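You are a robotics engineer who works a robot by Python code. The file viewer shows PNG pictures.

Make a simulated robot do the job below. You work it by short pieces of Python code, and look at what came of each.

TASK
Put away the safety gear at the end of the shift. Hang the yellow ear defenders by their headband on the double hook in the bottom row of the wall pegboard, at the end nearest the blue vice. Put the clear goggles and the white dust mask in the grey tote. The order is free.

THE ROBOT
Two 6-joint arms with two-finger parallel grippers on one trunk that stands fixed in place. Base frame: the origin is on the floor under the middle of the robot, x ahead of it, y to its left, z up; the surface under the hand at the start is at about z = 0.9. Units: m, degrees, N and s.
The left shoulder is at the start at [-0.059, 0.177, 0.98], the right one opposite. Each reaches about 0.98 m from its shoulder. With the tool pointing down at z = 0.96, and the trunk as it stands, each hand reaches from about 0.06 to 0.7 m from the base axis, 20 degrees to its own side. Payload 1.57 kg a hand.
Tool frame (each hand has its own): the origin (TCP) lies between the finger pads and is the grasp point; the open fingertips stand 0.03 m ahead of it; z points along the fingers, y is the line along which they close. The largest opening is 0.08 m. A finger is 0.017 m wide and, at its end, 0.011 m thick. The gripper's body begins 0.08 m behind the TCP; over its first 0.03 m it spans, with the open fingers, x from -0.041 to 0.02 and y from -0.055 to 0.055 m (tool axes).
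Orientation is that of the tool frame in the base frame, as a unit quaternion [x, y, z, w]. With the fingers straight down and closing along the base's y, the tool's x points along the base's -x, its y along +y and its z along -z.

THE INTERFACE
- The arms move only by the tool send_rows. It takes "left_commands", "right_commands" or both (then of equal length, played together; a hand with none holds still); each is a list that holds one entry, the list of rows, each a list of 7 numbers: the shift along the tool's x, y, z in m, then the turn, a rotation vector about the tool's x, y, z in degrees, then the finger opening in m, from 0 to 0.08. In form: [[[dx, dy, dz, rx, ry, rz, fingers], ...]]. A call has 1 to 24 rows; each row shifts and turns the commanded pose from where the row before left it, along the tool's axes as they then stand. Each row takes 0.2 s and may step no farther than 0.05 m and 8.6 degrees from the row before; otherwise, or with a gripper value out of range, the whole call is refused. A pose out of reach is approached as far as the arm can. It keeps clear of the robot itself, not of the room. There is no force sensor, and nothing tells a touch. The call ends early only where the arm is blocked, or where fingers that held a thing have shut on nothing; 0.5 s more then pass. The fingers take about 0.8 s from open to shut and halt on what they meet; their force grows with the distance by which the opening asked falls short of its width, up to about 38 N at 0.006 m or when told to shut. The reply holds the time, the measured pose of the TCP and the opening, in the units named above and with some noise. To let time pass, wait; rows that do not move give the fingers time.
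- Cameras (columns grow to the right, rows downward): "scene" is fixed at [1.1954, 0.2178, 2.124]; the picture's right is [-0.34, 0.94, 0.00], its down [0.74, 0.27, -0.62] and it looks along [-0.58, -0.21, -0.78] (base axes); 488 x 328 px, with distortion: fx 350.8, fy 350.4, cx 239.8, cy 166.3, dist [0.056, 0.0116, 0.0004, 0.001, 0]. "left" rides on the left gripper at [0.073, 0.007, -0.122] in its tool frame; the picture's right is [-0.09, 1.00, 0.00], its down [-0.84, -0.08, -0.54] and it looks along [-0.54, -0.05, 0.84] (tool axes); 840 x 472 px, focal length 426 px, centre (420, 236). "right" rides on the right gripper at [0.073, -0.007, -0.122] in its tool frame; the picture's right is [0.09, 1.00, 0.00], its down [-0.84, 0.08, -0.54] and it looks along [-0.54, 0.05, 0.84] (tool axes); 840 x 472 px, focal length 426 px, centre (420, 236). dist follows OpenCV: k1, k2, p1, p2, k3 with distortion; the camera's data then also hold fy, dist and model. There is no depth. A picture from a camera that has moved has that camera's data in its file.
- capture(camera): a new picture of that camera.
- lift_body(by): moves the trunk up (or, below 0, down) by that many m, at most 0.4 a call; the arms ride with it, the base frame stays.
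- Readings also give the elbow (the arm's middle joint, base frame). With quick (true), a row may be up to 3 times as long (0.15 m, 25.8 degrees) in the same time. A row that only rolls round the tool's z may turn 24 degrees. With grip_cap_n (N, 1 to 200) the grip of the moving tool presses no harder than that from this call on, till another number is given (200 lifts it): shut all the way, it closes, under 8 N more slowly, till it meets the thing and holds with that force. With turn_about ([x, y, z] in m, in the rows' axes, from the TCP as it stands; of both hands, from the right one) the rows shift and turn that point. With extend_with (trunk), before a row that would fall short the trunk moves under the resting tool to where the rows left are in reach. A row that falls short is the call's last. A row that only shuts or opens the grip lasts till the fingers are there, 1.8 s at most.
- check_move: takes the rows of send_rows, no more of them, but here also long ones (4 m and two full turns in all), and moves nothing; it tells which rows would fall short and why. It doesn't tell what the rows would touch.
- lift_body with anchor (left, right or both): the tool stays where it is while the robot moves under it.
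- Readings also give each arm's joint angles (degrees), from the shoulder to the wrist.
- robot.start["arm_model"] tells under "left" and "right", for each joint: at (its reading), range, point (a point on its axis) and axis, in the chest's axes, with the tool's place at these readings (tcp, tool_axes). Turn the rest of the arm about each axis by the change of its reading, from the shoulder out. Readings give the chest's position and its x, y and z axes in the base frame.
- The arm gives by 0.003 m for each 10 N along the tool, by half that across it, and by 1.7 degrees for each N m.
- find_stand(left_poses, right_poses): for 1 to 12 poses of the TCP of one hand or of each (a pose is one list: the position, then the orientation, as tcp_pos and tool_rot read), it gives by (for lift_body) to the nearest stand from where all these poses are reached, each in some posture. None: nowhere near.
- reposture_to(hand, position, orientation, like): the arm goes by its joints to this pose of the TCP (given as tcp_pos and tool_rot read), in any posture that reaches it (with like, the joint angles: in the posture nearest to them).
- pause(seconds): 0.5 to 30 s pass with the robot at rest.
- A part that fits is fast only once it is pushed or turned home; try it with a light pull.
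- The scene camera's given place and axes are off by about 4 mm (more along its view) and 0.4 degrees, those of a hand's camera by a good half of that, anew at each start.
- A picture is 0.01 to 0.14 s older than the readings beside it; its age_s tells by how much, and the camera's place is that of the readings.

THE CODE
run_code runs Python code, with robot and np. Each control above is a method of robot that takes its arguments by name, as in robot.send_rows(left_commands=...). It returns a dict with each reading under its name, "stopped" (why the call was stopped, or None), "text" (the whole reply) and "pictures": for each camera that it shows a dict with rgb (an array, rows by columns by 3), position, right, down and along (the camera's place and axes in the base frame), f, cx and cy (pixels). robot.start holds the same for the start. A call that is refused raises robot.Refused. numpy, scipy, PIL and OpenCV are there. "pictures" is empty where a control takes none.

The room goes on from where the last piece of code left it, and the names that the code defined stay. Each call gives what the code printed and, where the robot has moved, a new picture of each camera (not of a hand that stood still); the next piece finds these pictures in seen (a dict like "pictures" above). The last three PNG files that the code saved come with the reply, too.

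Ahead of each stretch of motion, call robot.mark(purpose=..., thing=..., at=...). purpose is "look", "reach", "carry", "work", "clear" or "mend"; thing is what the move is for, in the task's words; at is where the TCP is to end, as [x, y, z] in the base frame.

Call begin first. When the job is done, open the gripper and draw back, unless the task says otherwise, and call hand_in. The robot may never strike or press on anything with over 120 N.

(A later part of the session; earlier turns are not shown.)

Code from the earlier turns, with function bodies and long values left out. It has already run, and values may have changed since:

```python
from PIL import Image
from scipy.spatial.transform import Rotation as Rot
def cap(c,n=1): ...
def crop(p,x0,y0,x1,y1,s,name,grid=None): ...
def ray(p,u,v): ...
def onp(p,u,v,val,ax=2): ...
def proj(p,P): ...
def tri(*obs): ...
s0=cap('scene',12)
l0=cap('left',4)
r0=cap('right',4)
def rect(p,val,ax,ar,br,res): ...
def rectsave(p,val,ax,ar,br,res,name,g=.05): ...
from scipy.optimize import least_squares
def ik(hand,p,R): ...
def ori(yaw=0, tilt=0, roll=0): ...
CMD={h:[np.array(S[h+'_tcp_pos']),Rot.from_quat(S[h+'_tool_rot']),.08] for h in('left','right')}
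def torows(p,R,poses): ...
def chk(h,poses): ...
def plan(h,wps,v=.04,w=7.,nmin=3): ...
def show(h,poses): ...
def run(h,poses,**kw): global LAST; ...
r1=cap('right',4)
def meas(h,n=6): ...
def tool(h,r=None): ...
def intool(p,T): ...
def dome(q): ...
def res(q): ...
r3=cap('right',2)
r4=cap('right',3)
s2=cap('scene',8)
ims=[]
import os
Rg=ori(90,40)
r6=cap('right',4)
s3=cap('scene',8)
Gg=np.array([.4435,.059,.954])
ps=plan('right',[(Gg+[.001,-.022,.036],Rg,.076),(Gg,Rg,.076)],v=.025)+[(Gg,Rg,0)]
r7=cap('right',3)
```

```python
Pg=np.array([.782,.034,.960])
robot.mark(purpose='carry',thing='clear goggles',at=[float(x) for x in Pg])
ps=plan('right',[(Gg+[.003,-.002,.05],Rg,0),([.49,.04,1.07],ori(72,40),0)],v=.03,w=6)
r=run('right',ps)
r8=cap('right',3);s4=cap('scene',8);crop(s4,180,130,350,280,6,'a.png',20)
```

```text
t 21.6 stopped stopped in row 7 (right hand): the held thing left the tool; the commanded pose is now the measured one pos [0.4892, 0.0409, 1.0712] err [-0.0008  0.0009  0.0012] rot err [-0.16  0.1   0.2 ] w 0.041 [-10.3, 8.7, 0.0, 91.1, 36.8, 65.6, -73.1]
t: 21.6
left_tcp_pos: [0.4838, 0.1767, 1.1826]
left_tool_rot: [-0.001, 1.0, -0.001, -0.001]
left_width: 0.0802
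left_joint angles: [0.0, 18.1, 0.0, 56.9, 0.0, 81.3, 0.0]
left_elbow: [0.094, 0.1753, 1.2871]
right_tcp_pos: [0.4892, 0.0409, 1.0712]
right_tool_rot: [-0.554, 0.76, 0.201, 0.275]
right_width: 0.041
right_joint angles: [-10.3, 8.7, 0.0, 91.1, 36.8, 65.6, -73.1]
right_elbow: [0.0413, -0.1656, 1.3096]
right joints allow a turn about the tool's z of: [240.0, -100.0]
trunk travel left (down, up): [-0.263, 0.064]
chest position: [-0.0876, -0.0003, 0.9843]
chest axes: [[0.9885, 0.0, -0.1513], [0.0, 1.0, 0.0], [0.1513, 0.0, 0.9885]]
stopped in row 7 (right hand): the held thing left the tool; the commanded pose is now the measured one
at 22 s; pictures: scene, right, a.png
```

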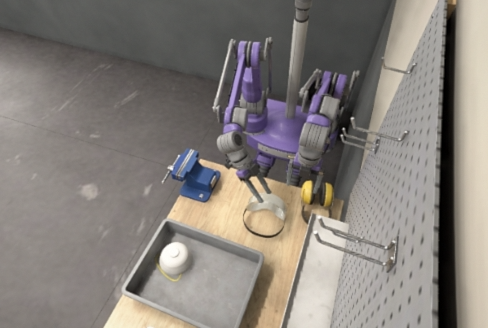

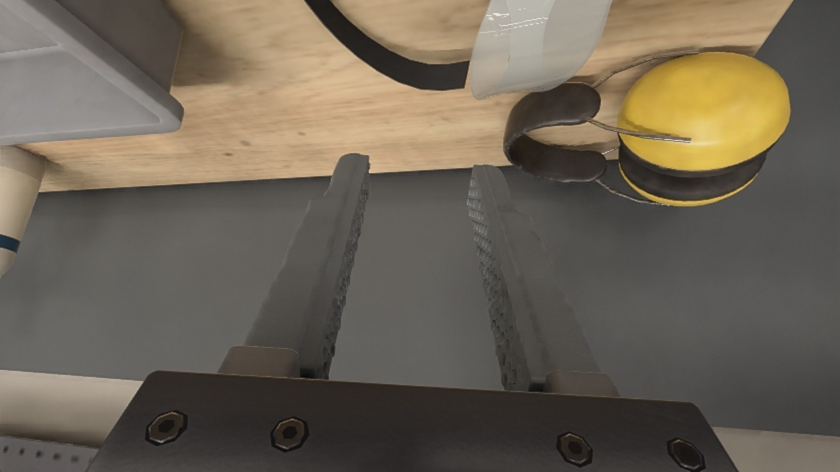

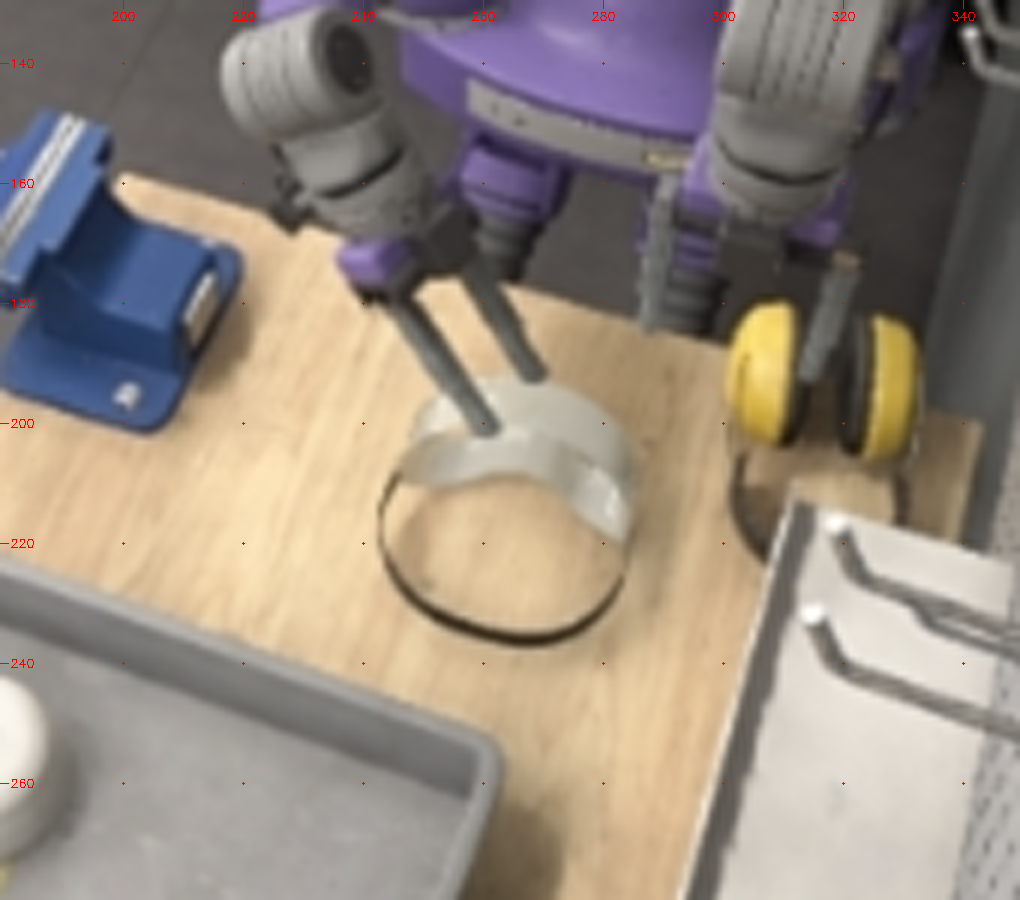

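```python
CMD['right']=[*tool('right'),.041]
import itertools
back6=[(327,0),(343,30),(361,60),(378,86),(389,105),(395,122),(398,145),(395,162),(386,175),(372,184)]
front6=[(459,0),(467,35),(478,68),(487,92),(492,115),(490,135),(484,156),(472,173),(455,185)]
backL=[(192,104),(210,82),(230,69),(260,62.5),(290,64),(320,71),(350,82),(374,89)]
back7=[(150,40),(175,90),(215,142),(260,185),(300,220),(340,249),(362,267),(368,276)]
front7=[(400,50),(425,115),(455,172),(485,222),(501,255),(499,272),(480,287)]
for z in(.95,.955,.96,.965):
    print(z)
    for n,p,c in(('b6',r6,back6),('bL',l0,backL),('b7',r7,back7),('f6',r6,front6),('f7',r7,front7)):
        print(' ',n,' '.join('(%.3f %.3f)'%tuple(onp(p,u,v,z)[:2]) for u,v in c))
ims=[]
for p in(s3,s4,r6,r8):
    rectsave(p,.957,2,(.17,-.05),(.62,.40),.0005,'t.png',.02);ims.append(np.array(Image.open('t.png')))
Image.fromarray(np.vstack([np.hstack(ims[:2]),np.hstack(ims[2:])])).save('a.png');os.remove('t.png')
crop(r7,260,90,560,320,4,'b.png',20)
```

```text
0.95
  b6 (0.488 0.002) (0.484 0.015) (0.478 0.030) (0.472 0.045) (0.467 0.058) (0.464 0.072) (0.462 0.095) (0.464 0.115) (0.469 0.134) (0.478 0.150)
  bL (0.492 -0.012) (0.477 0.009) (0.469 0.028) (0.466 0.053) (0.469 0.076) (0.477 0.098) (0.487 0.120) (0.494 0.139)
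  b7 (0.494 -0.012) (0.496 0.002) (0.496 0.022) (0.493 0.047) (0.487 0.077) (0.476 0.114) (0.468 0.147) (0.466 0.170)
  f6 (0.444 -0.004) (0.439 0.011) (0.432 0.028) (0.425 0.042) (0.419 0.059) (0.416 0.076) (0.414 0.098) (0.417 0.121) (0.424 0.140)
  f7 (0.452 -0.016) (0.447 0.002) (0.437 0.027) (0.421 0.063) (0.405 0.103) (0.398 0.135) (0.399 0.177)
0.955
  b6 (0.487 -0.003) (0.483 0.009) (0.477 0.024) (0.471 0.038) (0.467 0.051) (0.464 0.064) (0.462 0.086) (0.463 0.105) (0.469 0.123) (0.478 0.139)
  bL (0.491 -0.010) (0.476 0.011) (0.468 0.030) (0.465 0.055) (0.468 0.078) (0.476 0.100) (0.486 0.121) (0.493 0.139)
  b7 (0.490 -0.018) (0.492 -0.006) (0.492 0.013) (0.488 0.035) (0.483 0.062) (0.473 0.095) (0.466 0.125) (0.464 0.145)
  f6 (0.445 -0.008) (0.440 0.006) (0.433 0.022) (0.426 0.035) (0.421 0.051) (0.418 0.068) (0.416 0.089) (0.418 0.111) (0.426 0.129)
  f7 (0.452 -0.021) (0.447 -0.005) (0.438 0.017) (0.424 0.049) (0.409 0.085) (0.403 0.114) (0.404 0.152)
0.96
  b6 (0.485 -0.008) (0.482 0.004) (0.477 0.018) (0.471 0.032) (0.466 0.044) (0.464 0.056) (0.462 0.077) (0.463 0.095) (0.468 0.113) (0.477 0.127)
  bL (0.490 -0.007) (0.475 0.014) (0.467 0.032) (0.464 0.057) (0.468 0.079) (0.475 0.101) (0.485 0.122) (0.492 0.140)
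  b7 (0.485 -0.024) (0.487 -0.013) (0.487 0.003) (0.484 0.023) (0.479 0.047) (0.471 0.077) (0.464 0.103) (0.463 0.121)
  f6 (0.445 -0.013) (0.441 0.000) (0.434 0.016) (0.428 0.029) (0.422 0.044) (0.419 0.060) (0.418 0.080) (0.420 0.100) (0.427 0.118)
  f7 (0.452 -0.027) (0.447 -0.013) (0.439 0.007) (0.427 0.036) (0.414 0.067) (0.408 0.093) (0.409 0.127)
0.965
  b6 (0.484 -0.013) (0.480 -0.002) (0.476 0.011) (0.470 0.025) (0.466 0.036) (0.463 0.048) (0.462 0.068) (0.463 0.086) (0.468 0.102) (0.476 0.116)
  bL (0.489 -0.004) (0.474 0.016) (0.466 0.035) (0.464 0.058) (0.467 0.081) (0.474 0.102) (0.484 0.123) (0.491 0.141)
  b7 (0.481 -0.030) (0.482 -0.021) (0.482 -0.006) (0.480 0.011) (0.476 0.032) (0.468 0.058) (0.462 0.081) (0.461 0.097)
  f6 (0.446 -0.018) (0.442 -0.005) (0.435 0.009) (0.429 0.022) (0.424 0.036) (0.421 0.052) (0.420 0.071) (0.422 0.090) (0.429 0.107)
  f7 (0.451 -0.033) (0.448 -0.021) (0.441 -0.003) (0.430 0.022) (0.418 0.050) (0.413 0.072) (0.414 0.102)
at 22 s; pictures: a.png, b.png
```

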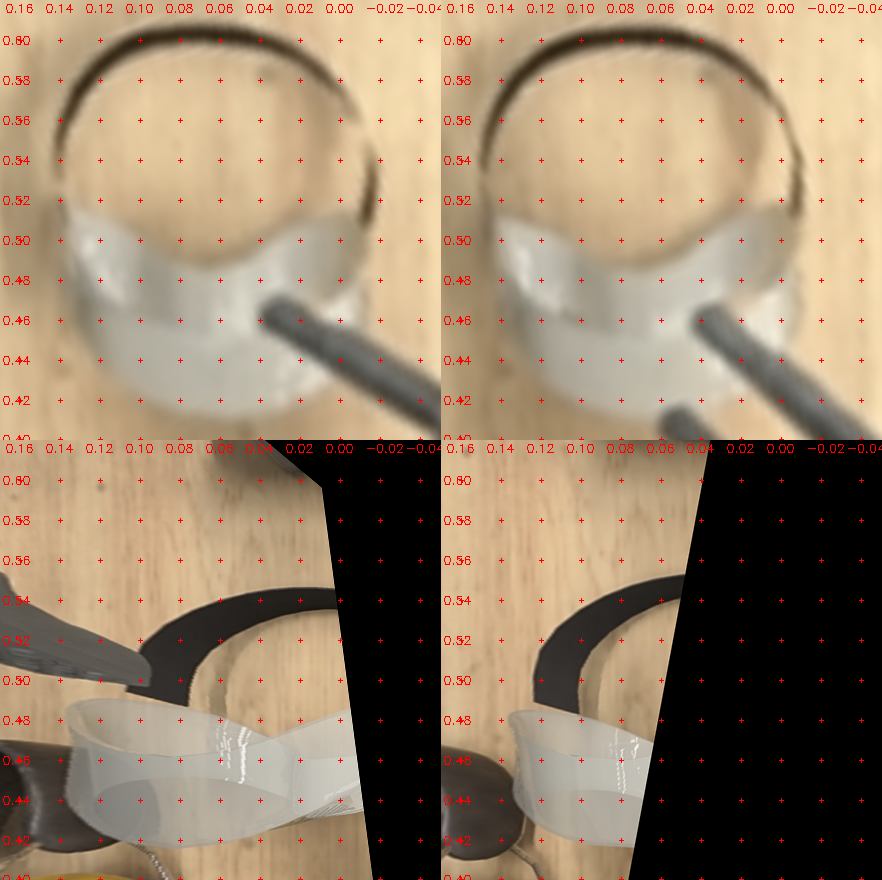

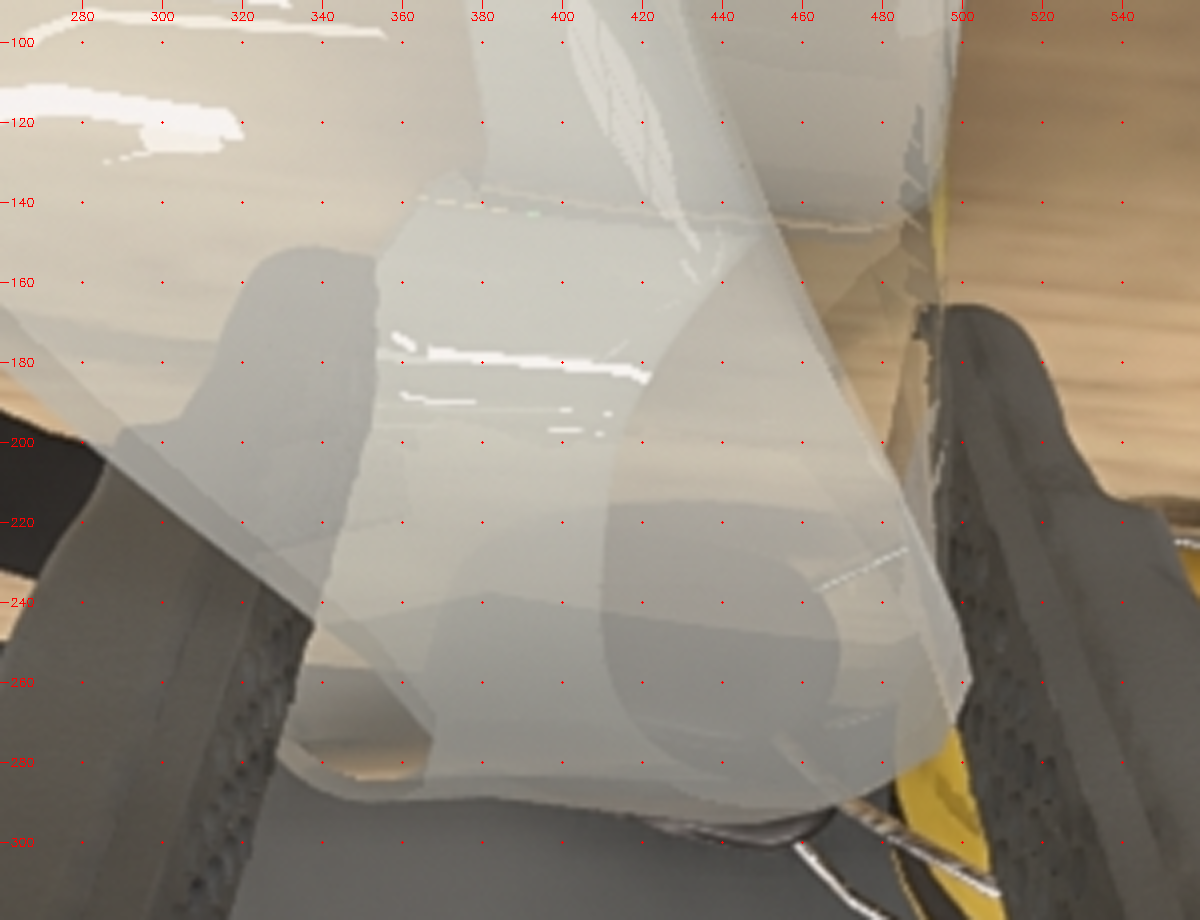

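```python
Rg=ori(90,42);Gg=np.array([.441,.077,.949])
ps=plan('right',[(Gg+[.006,-.026,.060],ori(88,42),.076),(Gg,Rg,.076)],v=.028)+[(Gg,Rg,.034)]
robot.mark(purpose='mend',thing='clear goggles',at=[float(x) for x in Gg])
r=run('right',ps,grip_cap_n=200)
r9=cap('right',3)
```

```text
t 24.1 stopped None pos [0.443, 0.0785, 0.9485] err [ 0.002   0.0015 -0.0005] rot err [0.1  0.24 0.27] w 0.0494 [-12.6, 16.4, 0.0, 113.0, 40.8, 75.3, -86.3]
at 24 s; pictures: scene, right
```

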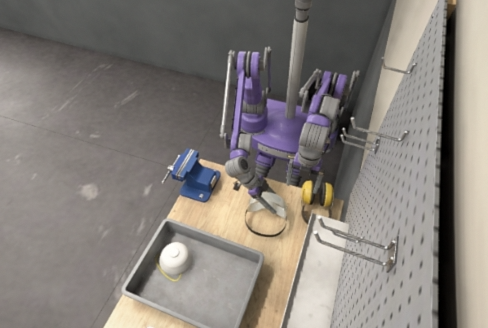

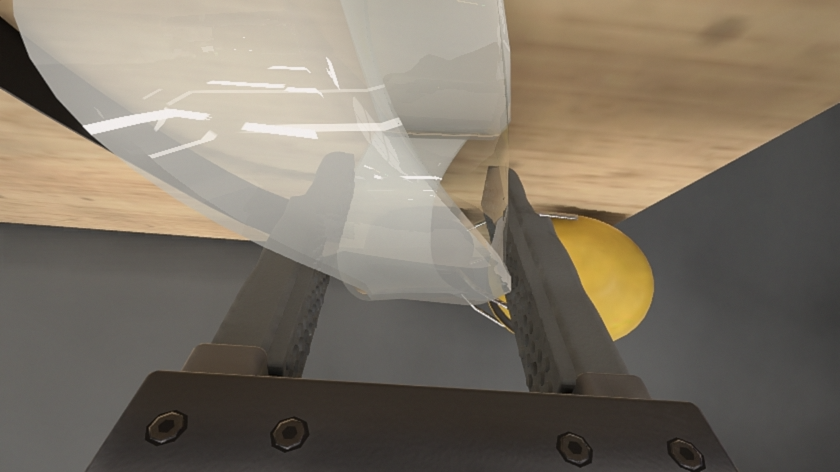

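```python
Pg=np.array([.788,.034,.958])
robot.mark(purpose='carry',thing='clear goggles',at=[float(x) for x in Pg])
ps=plan('right',[(Gg+[.003,-.003,.05],Rg,.034),([.49,.05,1.07],ori(72,42),.034)],v=.025,w=5)
r=run('right',ps)
r10=cap('right',3);s5=cap('scene',8);crop(s5,180,130,350,280,6,'a.png',20)
```

```text
t 26.2 stopped None pos [0.4913, 0.0504, 1.07] err [0.0013 0.0004 0.    ] rot err [ 0.11 -0.21 -0.12] w 0.049 [-10.7, 8.5, 0.0, 92.3, 39.0, 64.3, -73.7]
at 26 s; pictures: scene, right, a.png
```

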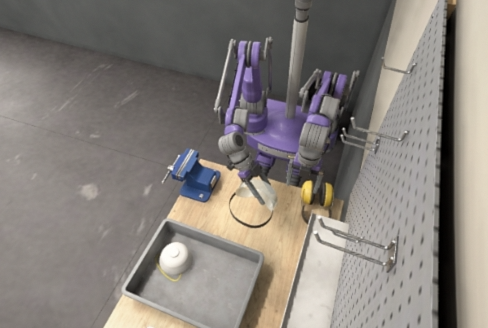

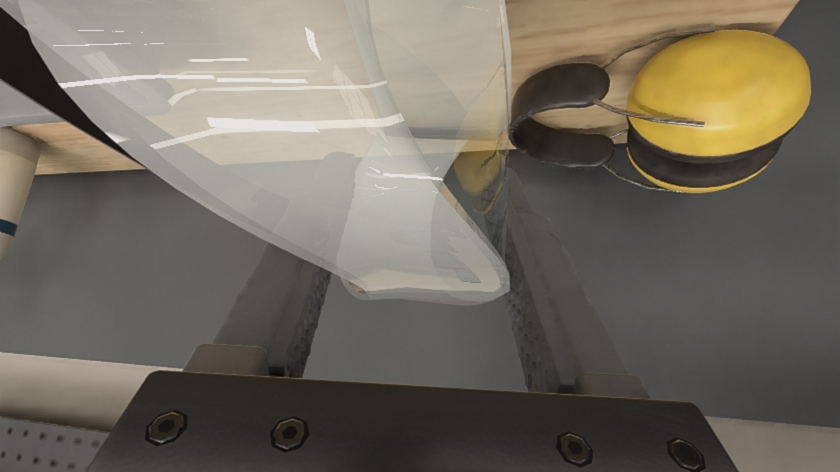

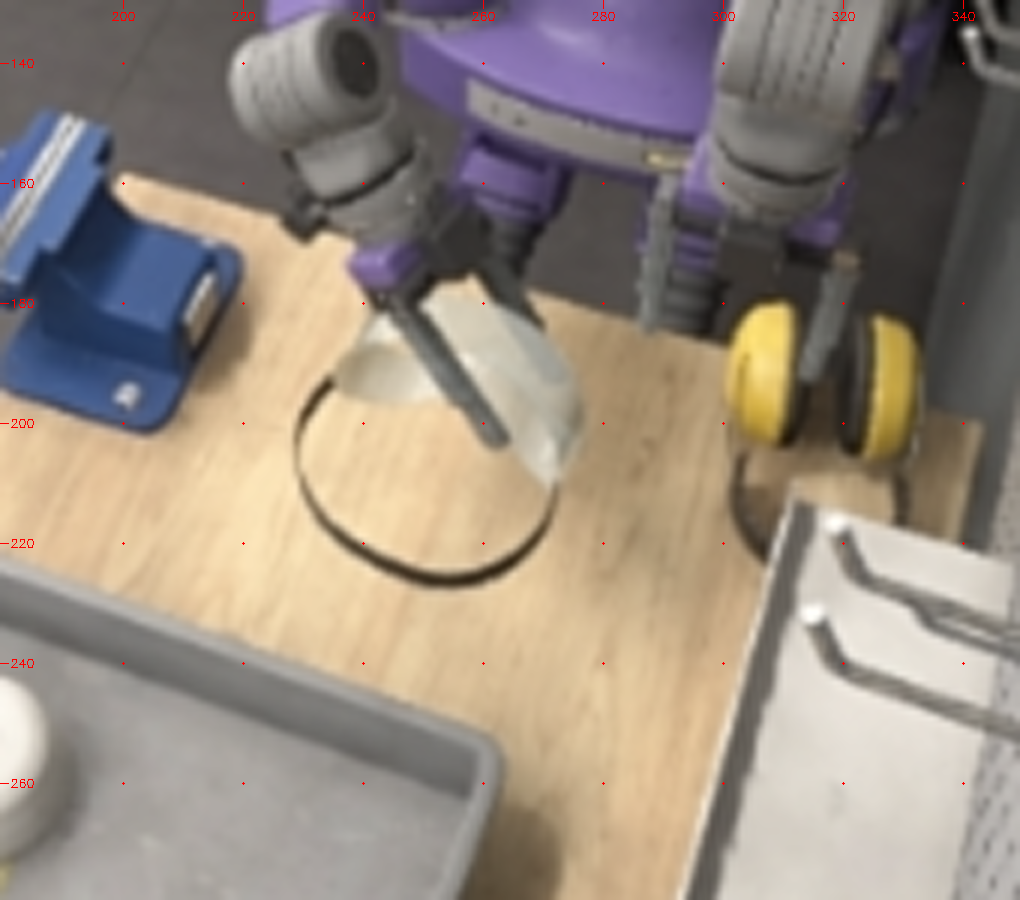

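```python
Pg=np.array([.790,.041,.954])
ps=plan('right',[([.66,.035,1.08],ori(36,45),.034),([.782,.039,1.052],ori(17,49),.034),([.790,.041,.985],ori(16,44),.034),(Pg,ori(16,42),.034)],v=.03,w=6)
show('right',ps[-8:]);t=chk('right',ps);print(len(ps),t)
if t.startswith('every'):
    robot.mark(purpose='carry',thing='clear goggles',at=[float(x) for x in Pg])
    r=run('right',ps)
    r11=cap('right',3);s6=cap('scene',8);crop(s6,110,160,350,328,5,'a.png',20)
```

```text
[0.7169 0.036  1.075 ] 0.034 [-13.6  33.8  80.4  13.6  36.3 -22.1 606.3]
[0.749  0.0371 1.0684] 0.034 [-14.2  40.1  77.4   7.3  33.9 -13.5 625.5]
[0.7731 0.0383 1.0596] 0.034 [-14.5  46.2  74.3   2.4  32.7  -6.6 640.3]
[0.7834 0.0392 1.0484] 0.034 [-14.6  49.6  73.2   0.7  32.8  -3.7 646.2]
[0.7878 0.0403 1.0224] 0.034 [-14.7  52.5  74.2  -0.1  34.8  -2.5 648.3]
[0.7899 0.041  0.9902] 0.034 [-14.7  55.2  76.2  -0.9  37.2  -1.9 649.1]
[0.79   0.041  0.9651] 0.034 [-14.7  56.6  78.5  -1.   38.9  -1.7 648.1]
[0.79  0.041 0.954] 0.034 [-14.7  57.3  79.5  -1.   39.6  -1.8 647.8]
16 every row is in reach
t 29.8 stopped None pos [0.7911, 0.0431, 0.9542] err [0.0011 0.0021 0.0002] rot err [ 0.03 -0.14  0.01] w 0.0493 [-14.8, 58.2, 0.0, 78.7, -1.2, 39.5, -1.6]
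at 30 s; pictures: scene, right, a.png
```

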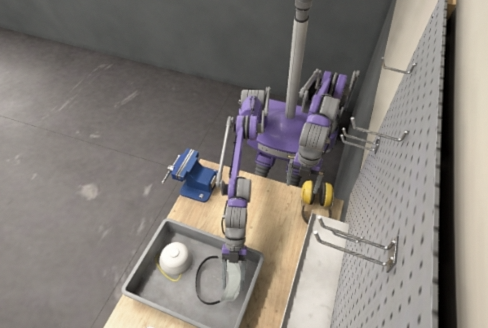

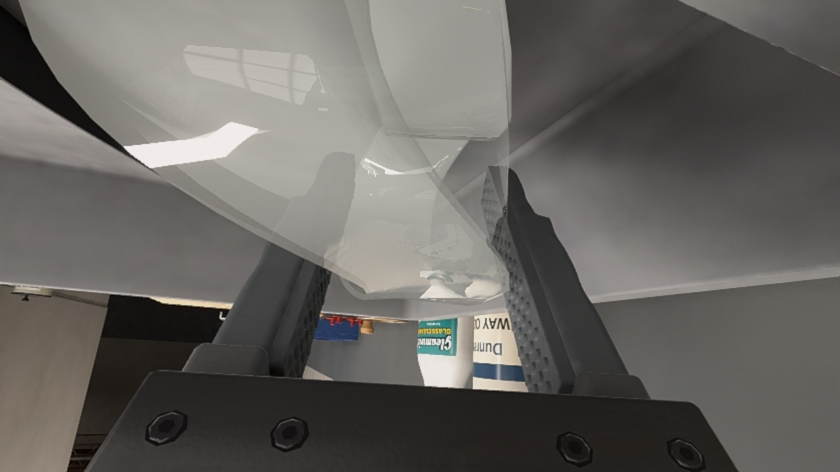

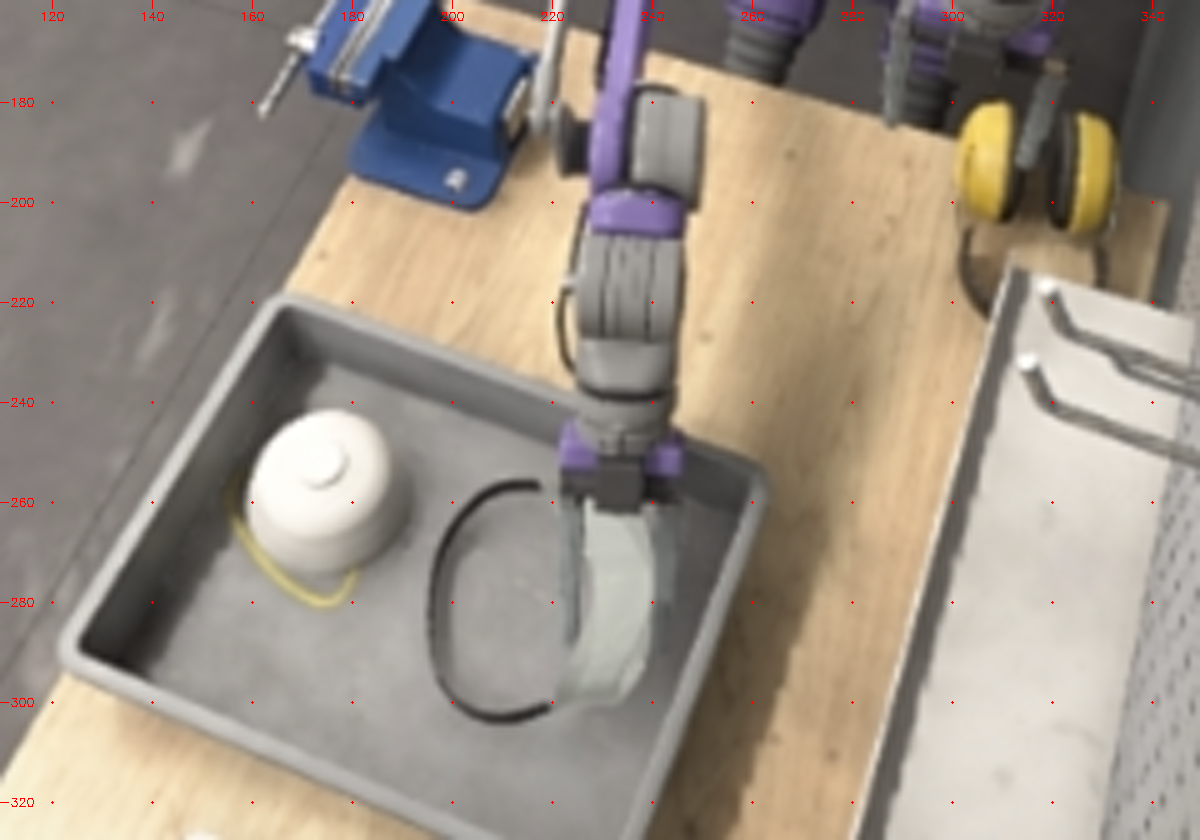

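```python
park=[.52,-.20,1.20]
robot.mark(purpose='clear',thing='clear goggles',at=park)
p0=[(CMD['right'][0],CMD['right'][1],.070)];CMD['right'][2]=.07
ps=p0+plan('right',[([.757,.032,1.02],ori(16,43),.07),([.66,-.05,1.12],ori(28,55),.075),(park,ori(50,70),.08)],v=.036)
t=chk('right',ps);print(len(ps),t)
if t.startswith('every'):
    r=run('right',ps)
    r12=cap('right',6);s7=cap('scene',8);crop(s7,110,160,350,328,5,'a.png',20);crop(r8,490,40,800,220,4,'b.png',20);crop(r4,580,0,840,200,4,'c.png',20)
```

```text
14 every row is in reach
t 33.4 stopped None pos [0.5217, -0.2001, 1.2003] err [ 0.0017 -0.0001  0.0003] rot err [-0.09 -0.22 -0.47] w 0.0803 [24.6, 3.1, 0.0, 87.1, 75.2, 72.7, -92.6]
at 33 s; pictures: scene, right, a.png, b.png, c.png
```

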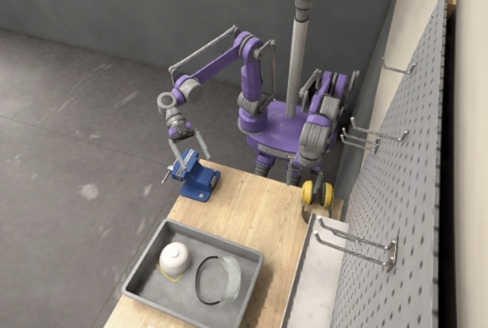

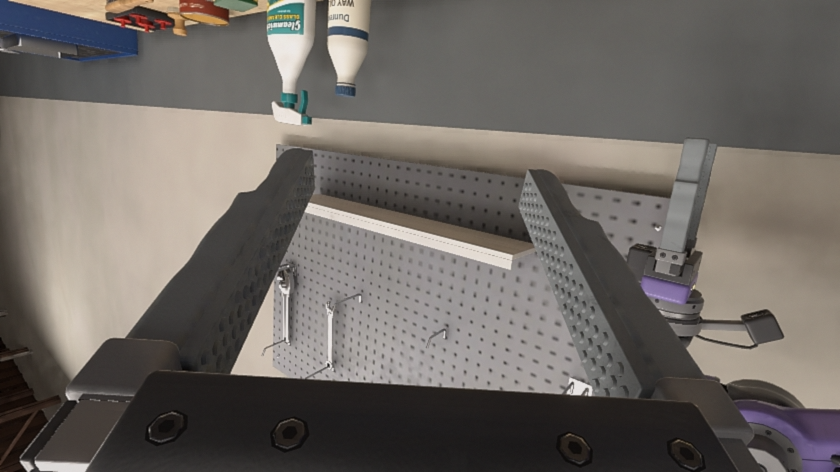

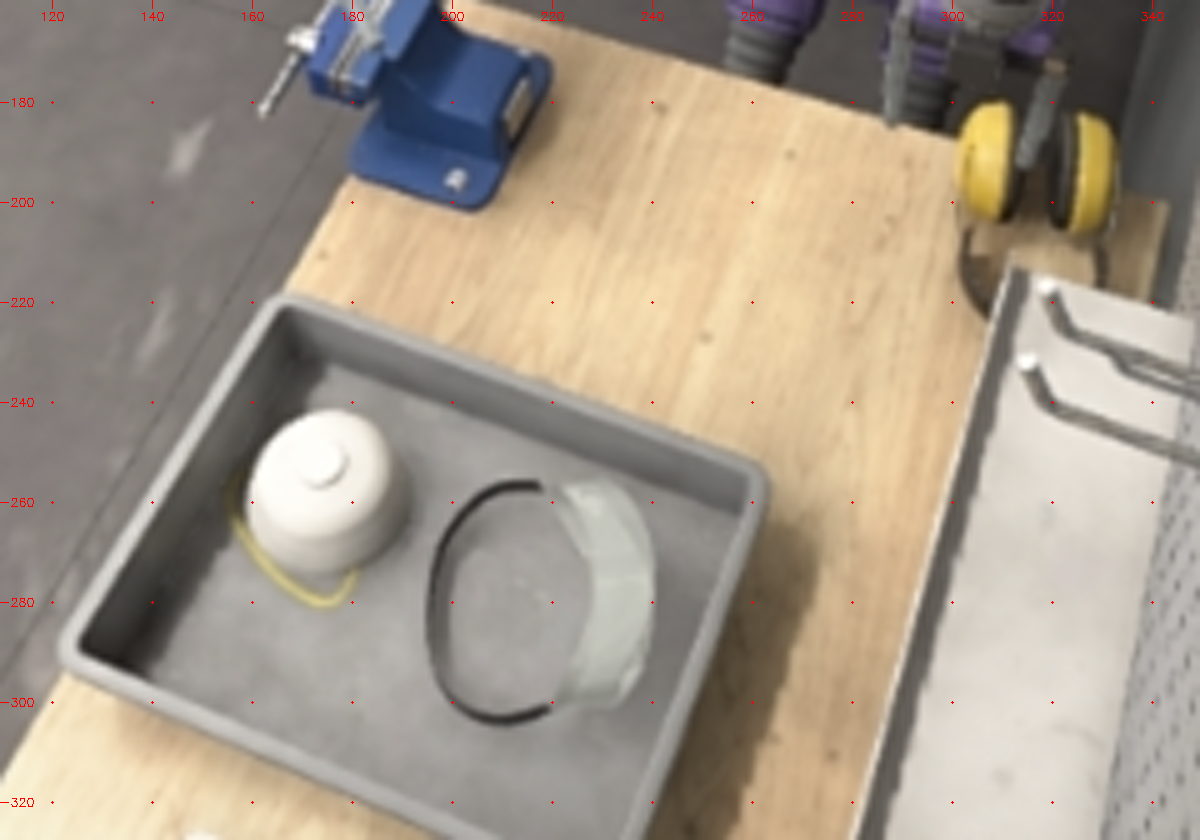

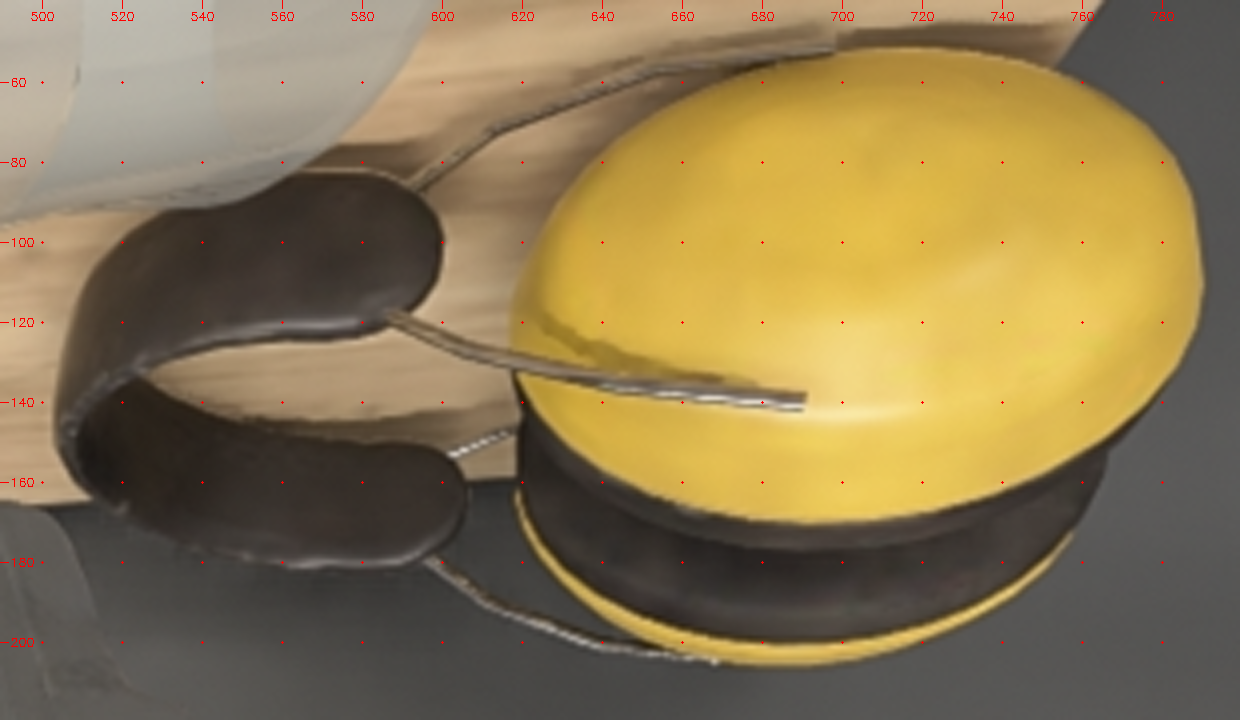

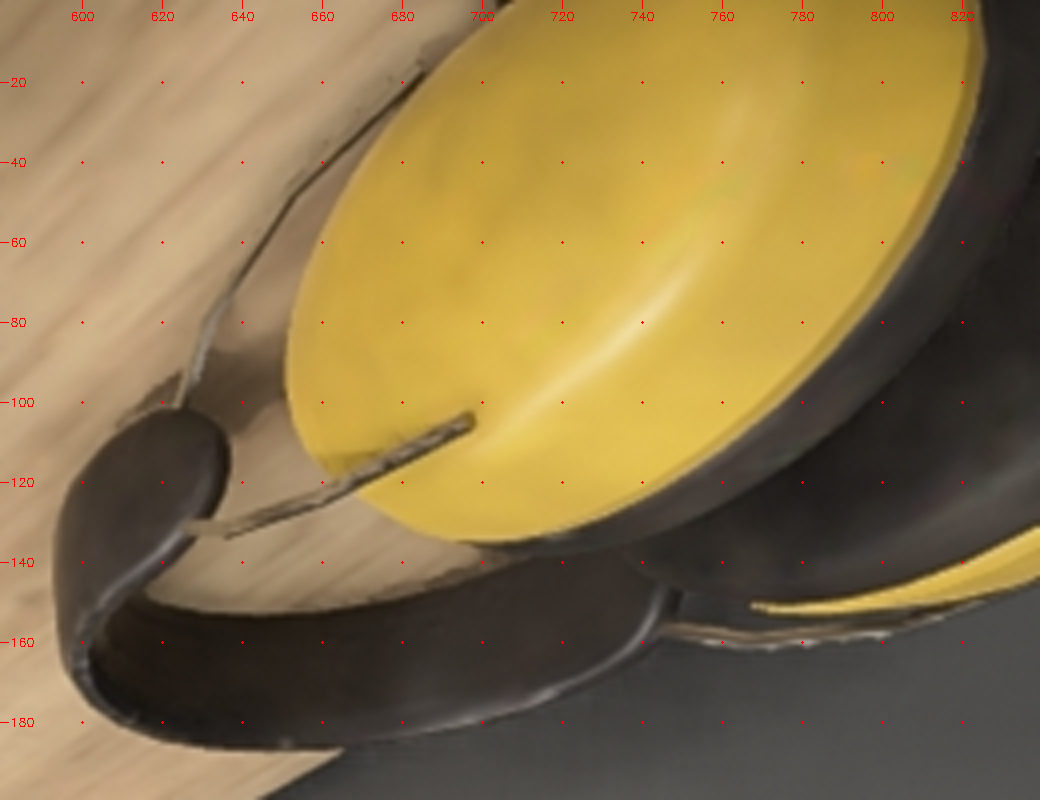

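```python
print('near up',tri((r8,587,119),(r4,626.5,131),(r6,460,202.5),(r0,832,146)))
print('far up',tri((r8,596,179.5),(r4,745,157),(r6,463,242.5)))
print('near low',tri((r8,593.5,87),(r4,624,101.5),(r0,812,131)))
print('wire tip',tri((r8,690.5,140),(r4,697.5,104.5),(r1,635,220.3)))
print('wire tip low',tri((r8,698,52),(r6,553,161)))
print('band top l0',[onp(l0,u,v,.933)[:2] for u,v in[(446,2),(455,16),(467,27),(485,38),(502,42.5),(520,41.5),(535,35),(550,24.5),(562,12),(572,1)]])
for z in(.930,.934,.938):
  print(z,'r4',[onp(r4,u,v,z)[:2] for u,v in[(620,137),(607,150),(600,163),(602,172),(612,180),(630,185),(650,185),(690,181),(715,173),(735,162)]])
  print(z,'r8',[onp(r8,u,v,z)[:2] for u,v in[(575,122),(550,122),(525,130),(511,139),(507,149),(511,160),(521,167),(540,176),(565,180),(585,180)]])
print('shelf corner',tri((r12,511,268),(s0,311.5,211)),tri((r12,534,250),(s0,348,224)))
print('single',tri((r12,445,336),(s0,361,237)))
crop(r12,540,350,620,410,12,'a.png',10)
rectsave(r12,.327,1,(.42,1.4),(1.65,1.1),.0008,'b.png')
crop(s7,330,110,395,165,16,'c.png',5)
```

```text
near up (array([0.4114, 0.1976, 0.9384]), [0.0001, 0.0007, 0.0006, 0.0011])
far up (array([0.3917, 0.3014, 0.9392]), [0.0006, 0.0002, 0.0005])
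near low (array([0.4057, 0.1942, 0.9151]), [0.0006, 0.0008, 0.0009])
wire tip (array([0.3538, 0.1817, 0.9699]), [0.0004, 0.0009, 0.0006])
wire tip low (array([0.3407, 0.1846, 0.9016]), [0.0003, 0.0003])
band top l0 [array([0.4392, 0.2014]), array([0.4494, 0.2078]), array([0.458 , 0.2168]), array([0.4673, 0.2309]), array([0.4718, 0.2444]), array([0.4724, 0.2588]), array([0.4687, 0.2705]), array([0.4622, 0.2818]), array([0.4543, 0.2904]), array([0.4474, 0.2974])]
0.93 r4 [array([0.4258, 0.2078]), array([0.4422, 0.211 ]), array([0.4578, 0.2188]), array([0.4666, 0.23  ]), array([0.4715, 0.2468]), array([0.4698, 0.2671]), array([0.4615, 0.2827]), array([0.4408, 0.3081]), array([0.423 , 0.3157]), array([0.4056, 0.3153])]
0.93 r8 [array([0.4175, 0.214 ]), array([0.4359, 0.2112]), array([0.4547, 0.22  ]), array([0.4661, 0.2324]), array([0.4701, 0.2487]), array([0.4675, 0.2695]), array([0.4589, 0.2846]), array([0.4412, 0.3062]), array([0.4171, 0.3182]), array([0.3982, 0.3204])]
0.934 r4 [array([0.4227, 0.2036]), array([0.4388, 0.2067]), array([0.4541, 0.2144]), array([0.4628, 0.2254]), array([0.4676, 0.2419]), array([0.466 , 0.2618]), array([0.4578, 0.2772]), array([0.4374, 0.3021]), array([0.42  , 0.3096]), array([0.4029, 0.3092])]
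0.934 r8 [array([0.4183, 0.2075]), array([0.4363, 0.2049]), array([0.4547, 0.2135]), array([0.4659, 0.2256]), array([0.4698, 0.2415]), array([0.4673, 0.2618]), array([0.4588, 0.2767]), array([0.4415, 0.2978]), array([0.4179, 0.3095]), array([0.3994, 0.3117])]
0.938 r4 [array([0.4196, 0.1994]), array([0.4355, 0.2024]), array([0.4505, 0.21  ]), array([0.459 , 0.2208]), array([0.4638, 0.237 ]), array([0.4621, 0.2566]), array([0.454 , 0.2717]), array([0.4341, 0.2962]), array([0.4169, 0.3035]), array([0.4001, 0.3031])]
0.938 r8 [array([0.4191, 0.2011]), array([0.4367, 0.1985]), array([0.4547, 0.2069]), array([0.4656, 0.2187]), array([0.4695, 0.2344]), array([0.467 , 0.2542]), array([0.4587, 0.2687]), array([0.4418, 0.2894]), array([0.4187, 0.3009]), array([0.4006, 0.3029])]
shelf corner (array([0.682 , 0.2288, 1.3366]), [0.0011, 0.0011]) (array([0.6869, 0.3229, 1.3284]), [0.0029, 0.0029])
single (array([0.8351, 0.3226, 1.5315]), [0.0018, 0.0018])
at 33 s; pictures: a.png, b.png, c.png
```

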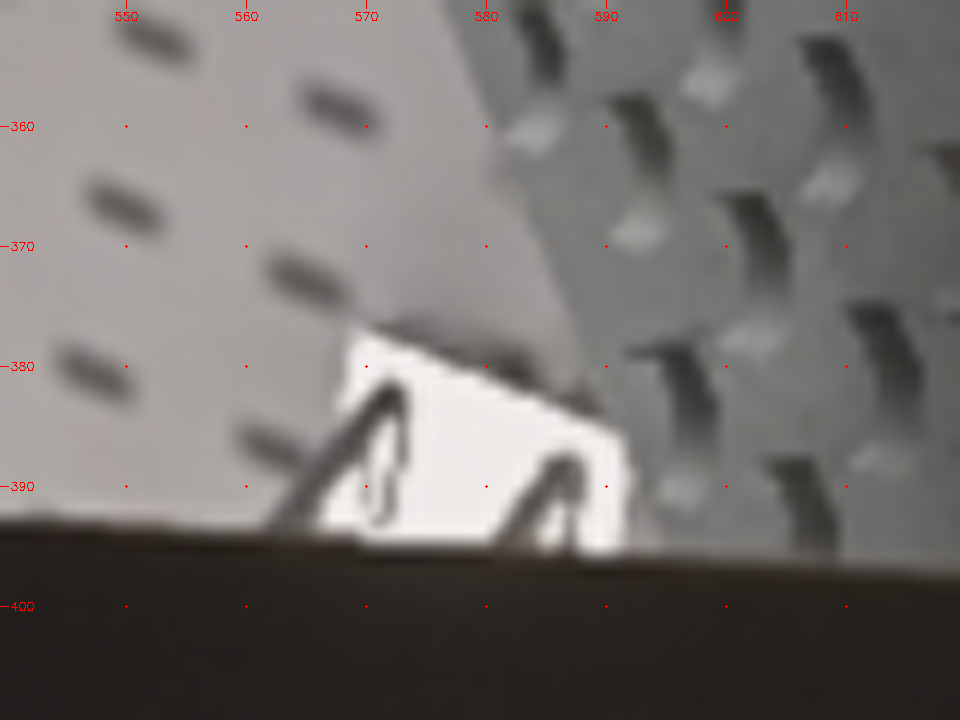

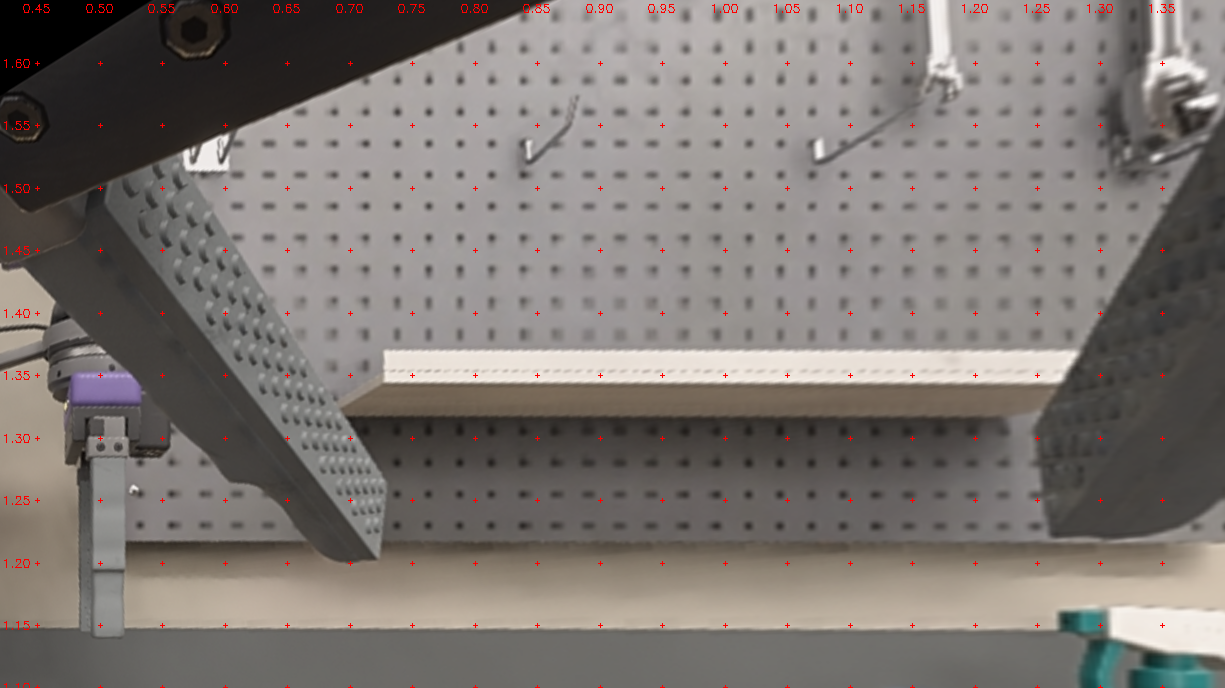

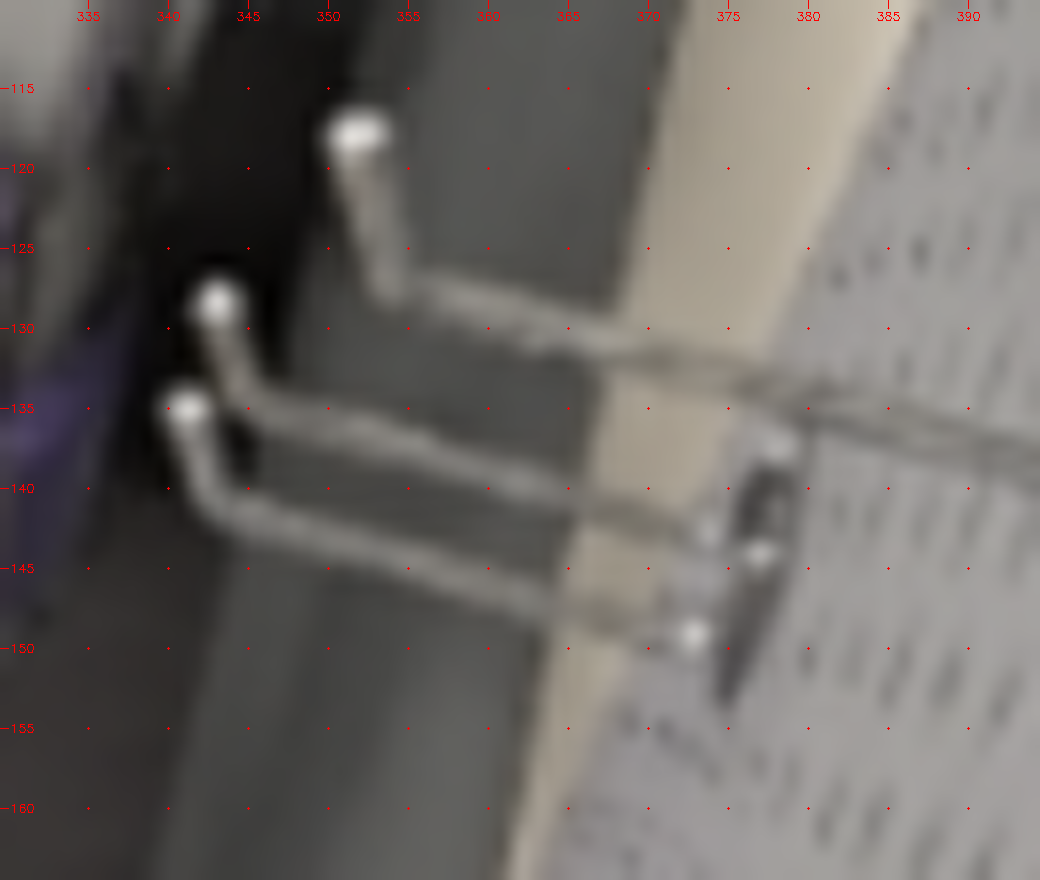

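```python
print('prong roots',tri((r12,572,382.5),(s7,372.7,150)),tri((r12,586.5,388.5),(s7,373.8,143.5)))
def frame(yaw,pit,rol=0):
    return Rot.from_euler('ZYX',[yaw,pit,rol],degrees=True)  # columns: a (to crown), s, n
def arch(q,nn,t=None):
    O=q[:3];F=frame(q[3],q[4]);A,B=q[5:7]
    t=np.linspace(-1.75,1.75,400) if t is None else t
    return F.apply(np.stack([B*(np.cos(t)-1),A*np.sin(t),np.full(len(t),nn)],1))+O
top=[(l0,u,v) for u,v in[(446,2),(455,16),(467,27),(485,38),(502,42),(520,41),(535,35),(550,24.5),(562,12),(572,1)]]+[(r4,u,v) for u,v in[(620,137),(607,150),(600,163),(602,172),(612,180),(630,185),(650,185),(690,181),(715,173),(735,163)]]+[(r8,u,v) for u,v in[(575,122.5),(550,123),(525,131),(511,139),(507,149),(511,160),(521,167),(540,176),(565,180),(585,180)]]
def res(q):
    P=arch(q,.017);C={id(p):proj(p,P) for p in(l0,r4,r8)}
    return [np.linalg.norm(C[id(p)]-[u,v],axis=1).min() for p,u,v in top]+[(q[3]-10.7)*1,(q[4]-10.3)*1]
f=least_squares(res,[.469,.2615,.9135,10.7,10.3,.054,.075],diff_step=1e-3,x_scale=[.01]*3+[3,3,.01,.01]);print(f.x,np.round(f.fun,1));EQ=f.x
def grasp(q,tg):
    A,B=q[5:7];g=np.array([B*(np.cos(tg)-1),A*np.sin(tg),.015])
    nr=np.array([np.cos(tg)/B,np.sin(tg)/A,0]);nr/=np.linalg.norm(nr)
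    y=-nr;z=np.array([0,0,-1.]);x=np.cross(y,z)
    return g,Rot.from_matrix(np.stack([x,y,z],1))
go,Ro=grasp(EQ,-np.radians(56));F0=frame(*EQ[3:5])
Ge=EQ[:3]+F0.apply(go);Re=F0*Ro;print(go,Ge,Re.as_matrix(),ik('left',Ge,Re))
FH=Rot.from_matrix(np.array([[0,0,1],[-1,0,0],[0,-1,0.]]).T)
OH=np.array([.584,.279,1.531]);Gh=OH+FH.apply(go);Rh=FH*Ro;print(Gh,ik('left',Gh,Rh),ik('left',Gh+[.007,-.1,.032],Rh),np.degrees((Re.inv()*Rh).magnitude()))
print(chk('left',[(Ge,Re,.04),(Ge+[0,0,.1],Re,0),(Gh+[.007,-.1,.032],Rh,0),(Gh+[.007,0,.032],Rh,0),(Gh,Rh,0)]))
```

```text
prong roots (array([0.5948, 0.3196, 1.5172]), [0.0002, 0.0002]) (array([0.5728, 0.3195, 1.5168]), [0.0001, 0.0001])
[ 0.4683  0.2626  0.9122 12.0295  9.9818  0.0544  0.0612] [ 2.   1.6  0.3  0.5  0.6  1.2  0.8  0.4  0.2  1.6  0.1  1.6  1.3  0.6
  0.2  0.6  0.2  1.1  0.4  1.3  1.   0.5  1.1  1.   2.3  1.   1.1  0.4
  0.6  2.   1.3 -0.3]
[-0.027  -0.0451  0.015 ] [0.4543 0.2135 0.9317] [[-0.719  -0.6741 -0.1695]
 [-0.679   0.7333 -0.0361]
 [ 0.1487  0.0891 -0.9849]] [  5.   19.  103.7   2.   91.3  37.9 488.5]
[0.6291 0.264  1.504 ] far 0.807 far 0.852 120.03464933732991
left hand would fall short: row 3, 4, 5 (row 3: the arm can't take that pose from this posture; short by 0.287 m and 64.0 degrees; no clear posture reaches the last pose from here; with extend_with the robot looks for a place from which the rows are in reach)
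at 33 s; pictures: scene
```

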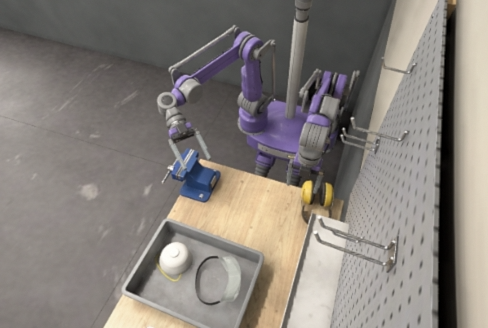

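```python
def grasp2(q,tg,phi,back=.010):
    A,B=q[5:7];g=np.array([B*(np.cos(tg)-1),A*np.sin(tg),0])
    nr=np.array([np.cos(tg)/B,np.sin(tg)/A,0]);nr/=np.linalg.norm(nr)
    t=np.cross(nr,[0,0,1.]);ph=np.radians(phi)
    z=np.array([0,0,-1.])*np.cos(ph)+t*np.sin(ph);y=nr;x=np.cross(y,z)
    return g-z*back,Rot.from_matrix(np.stack([x,y,z],1))
go,Ro=grasp2(EQ,np.radians(87),37)
Ge=EQ[:3]+F0.apply(go);Re=F0*Ro;print(go,Ge,Re.as_matrix(),ik('left',Ge,Re))
OH=np.array([.584,.279,1.528]);Gh=OH+FH.apply(go);Rh=FH*Ro;print(Gh,ik('left',Gh,Rh),ik('left',Gh+[0,-.07,.032],Rh),ik('left',Gh+[0,0,.032],Rh))
print(chk('left',[(Ge,Re,.04),(Ge+[0,0,.1],Re,0),(Gh+[0,-.07,.032],Rh,0),(Gh+[0,0,.032],Rh,0),(Gh,Rh,0)]))
for hw in(.043,.055): print(hw,max((Ge+Re.apply([x,hw,z]))[1] for x in(-.02,.02) for z in(-.08,-.11)))
# wall distance from the paint line, seen by three cameras
for Y in(.345,.35,.355): print(Y,onp(r12,420,126,Y,1)[2],onp(r12,800,153,Y,1)[2],onp(l0,800,297,Y,1)[2],onp(s0,361,165,Y,1)[2])
print([onp(r8,u,v,.895) for u,v in[(430,170),(250,180)]],[onp(r4,u,v,.895) for u,v in[(600,223),(540,258)]])
print('body width',onp(s6,221.6,249,1.045),onp(s6,246,250,1.045))
crop(r12,610,120,840,420,3,'a.png',20)
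```

```text
[-0.064   0.0546  0.008 ] [0.3967 0.3031 0.9312] [[-0.8782 -0.1634  0.4495]
 [-0.1491  0.9865  0.0672]
 [-0.4544 -0.0081 -0.8907]] [ 18.8  -5.9 116.6   8.6  55.3 -11.6 318.3]
[0.5294 0.271  1.464 ] [  -8.8   23.1   67.7 -127.5  100.7   89.4  610.7] [ -16.3   29.8   57.6 -128.6  106.5   84.7  640.8] [  -8.9   25.6   60.1 -127.5  100.7   89.4  630.4]
every row is in reach
0.043 0.3431589668039863
0.055 0.3549973569929254
0.345 1.1481673464210398 1.1487880457346136 1.1557149640116766 1.1992717595710574
0.35 1.1479823360867982 1.1486077742865652 1.151121503503669 1.162922379051052
0.355 1.1477973257525567 1.1484275028385167 1.1465280429956617 1.1265729985310462
[array([0.5628, 0.3491, 0.895 ]), array([0.803 , 0.3489, 0.895 ])] [array([0.5793, 0.3464, 0.895 ]), array([0.6978, 0.3489, 0.895 ])]
body width [ 0.7386 -0.0132  1.045 ] [0.7142 0.0635 1.045 ]
at 33 s; pictures: scene, a.png
```

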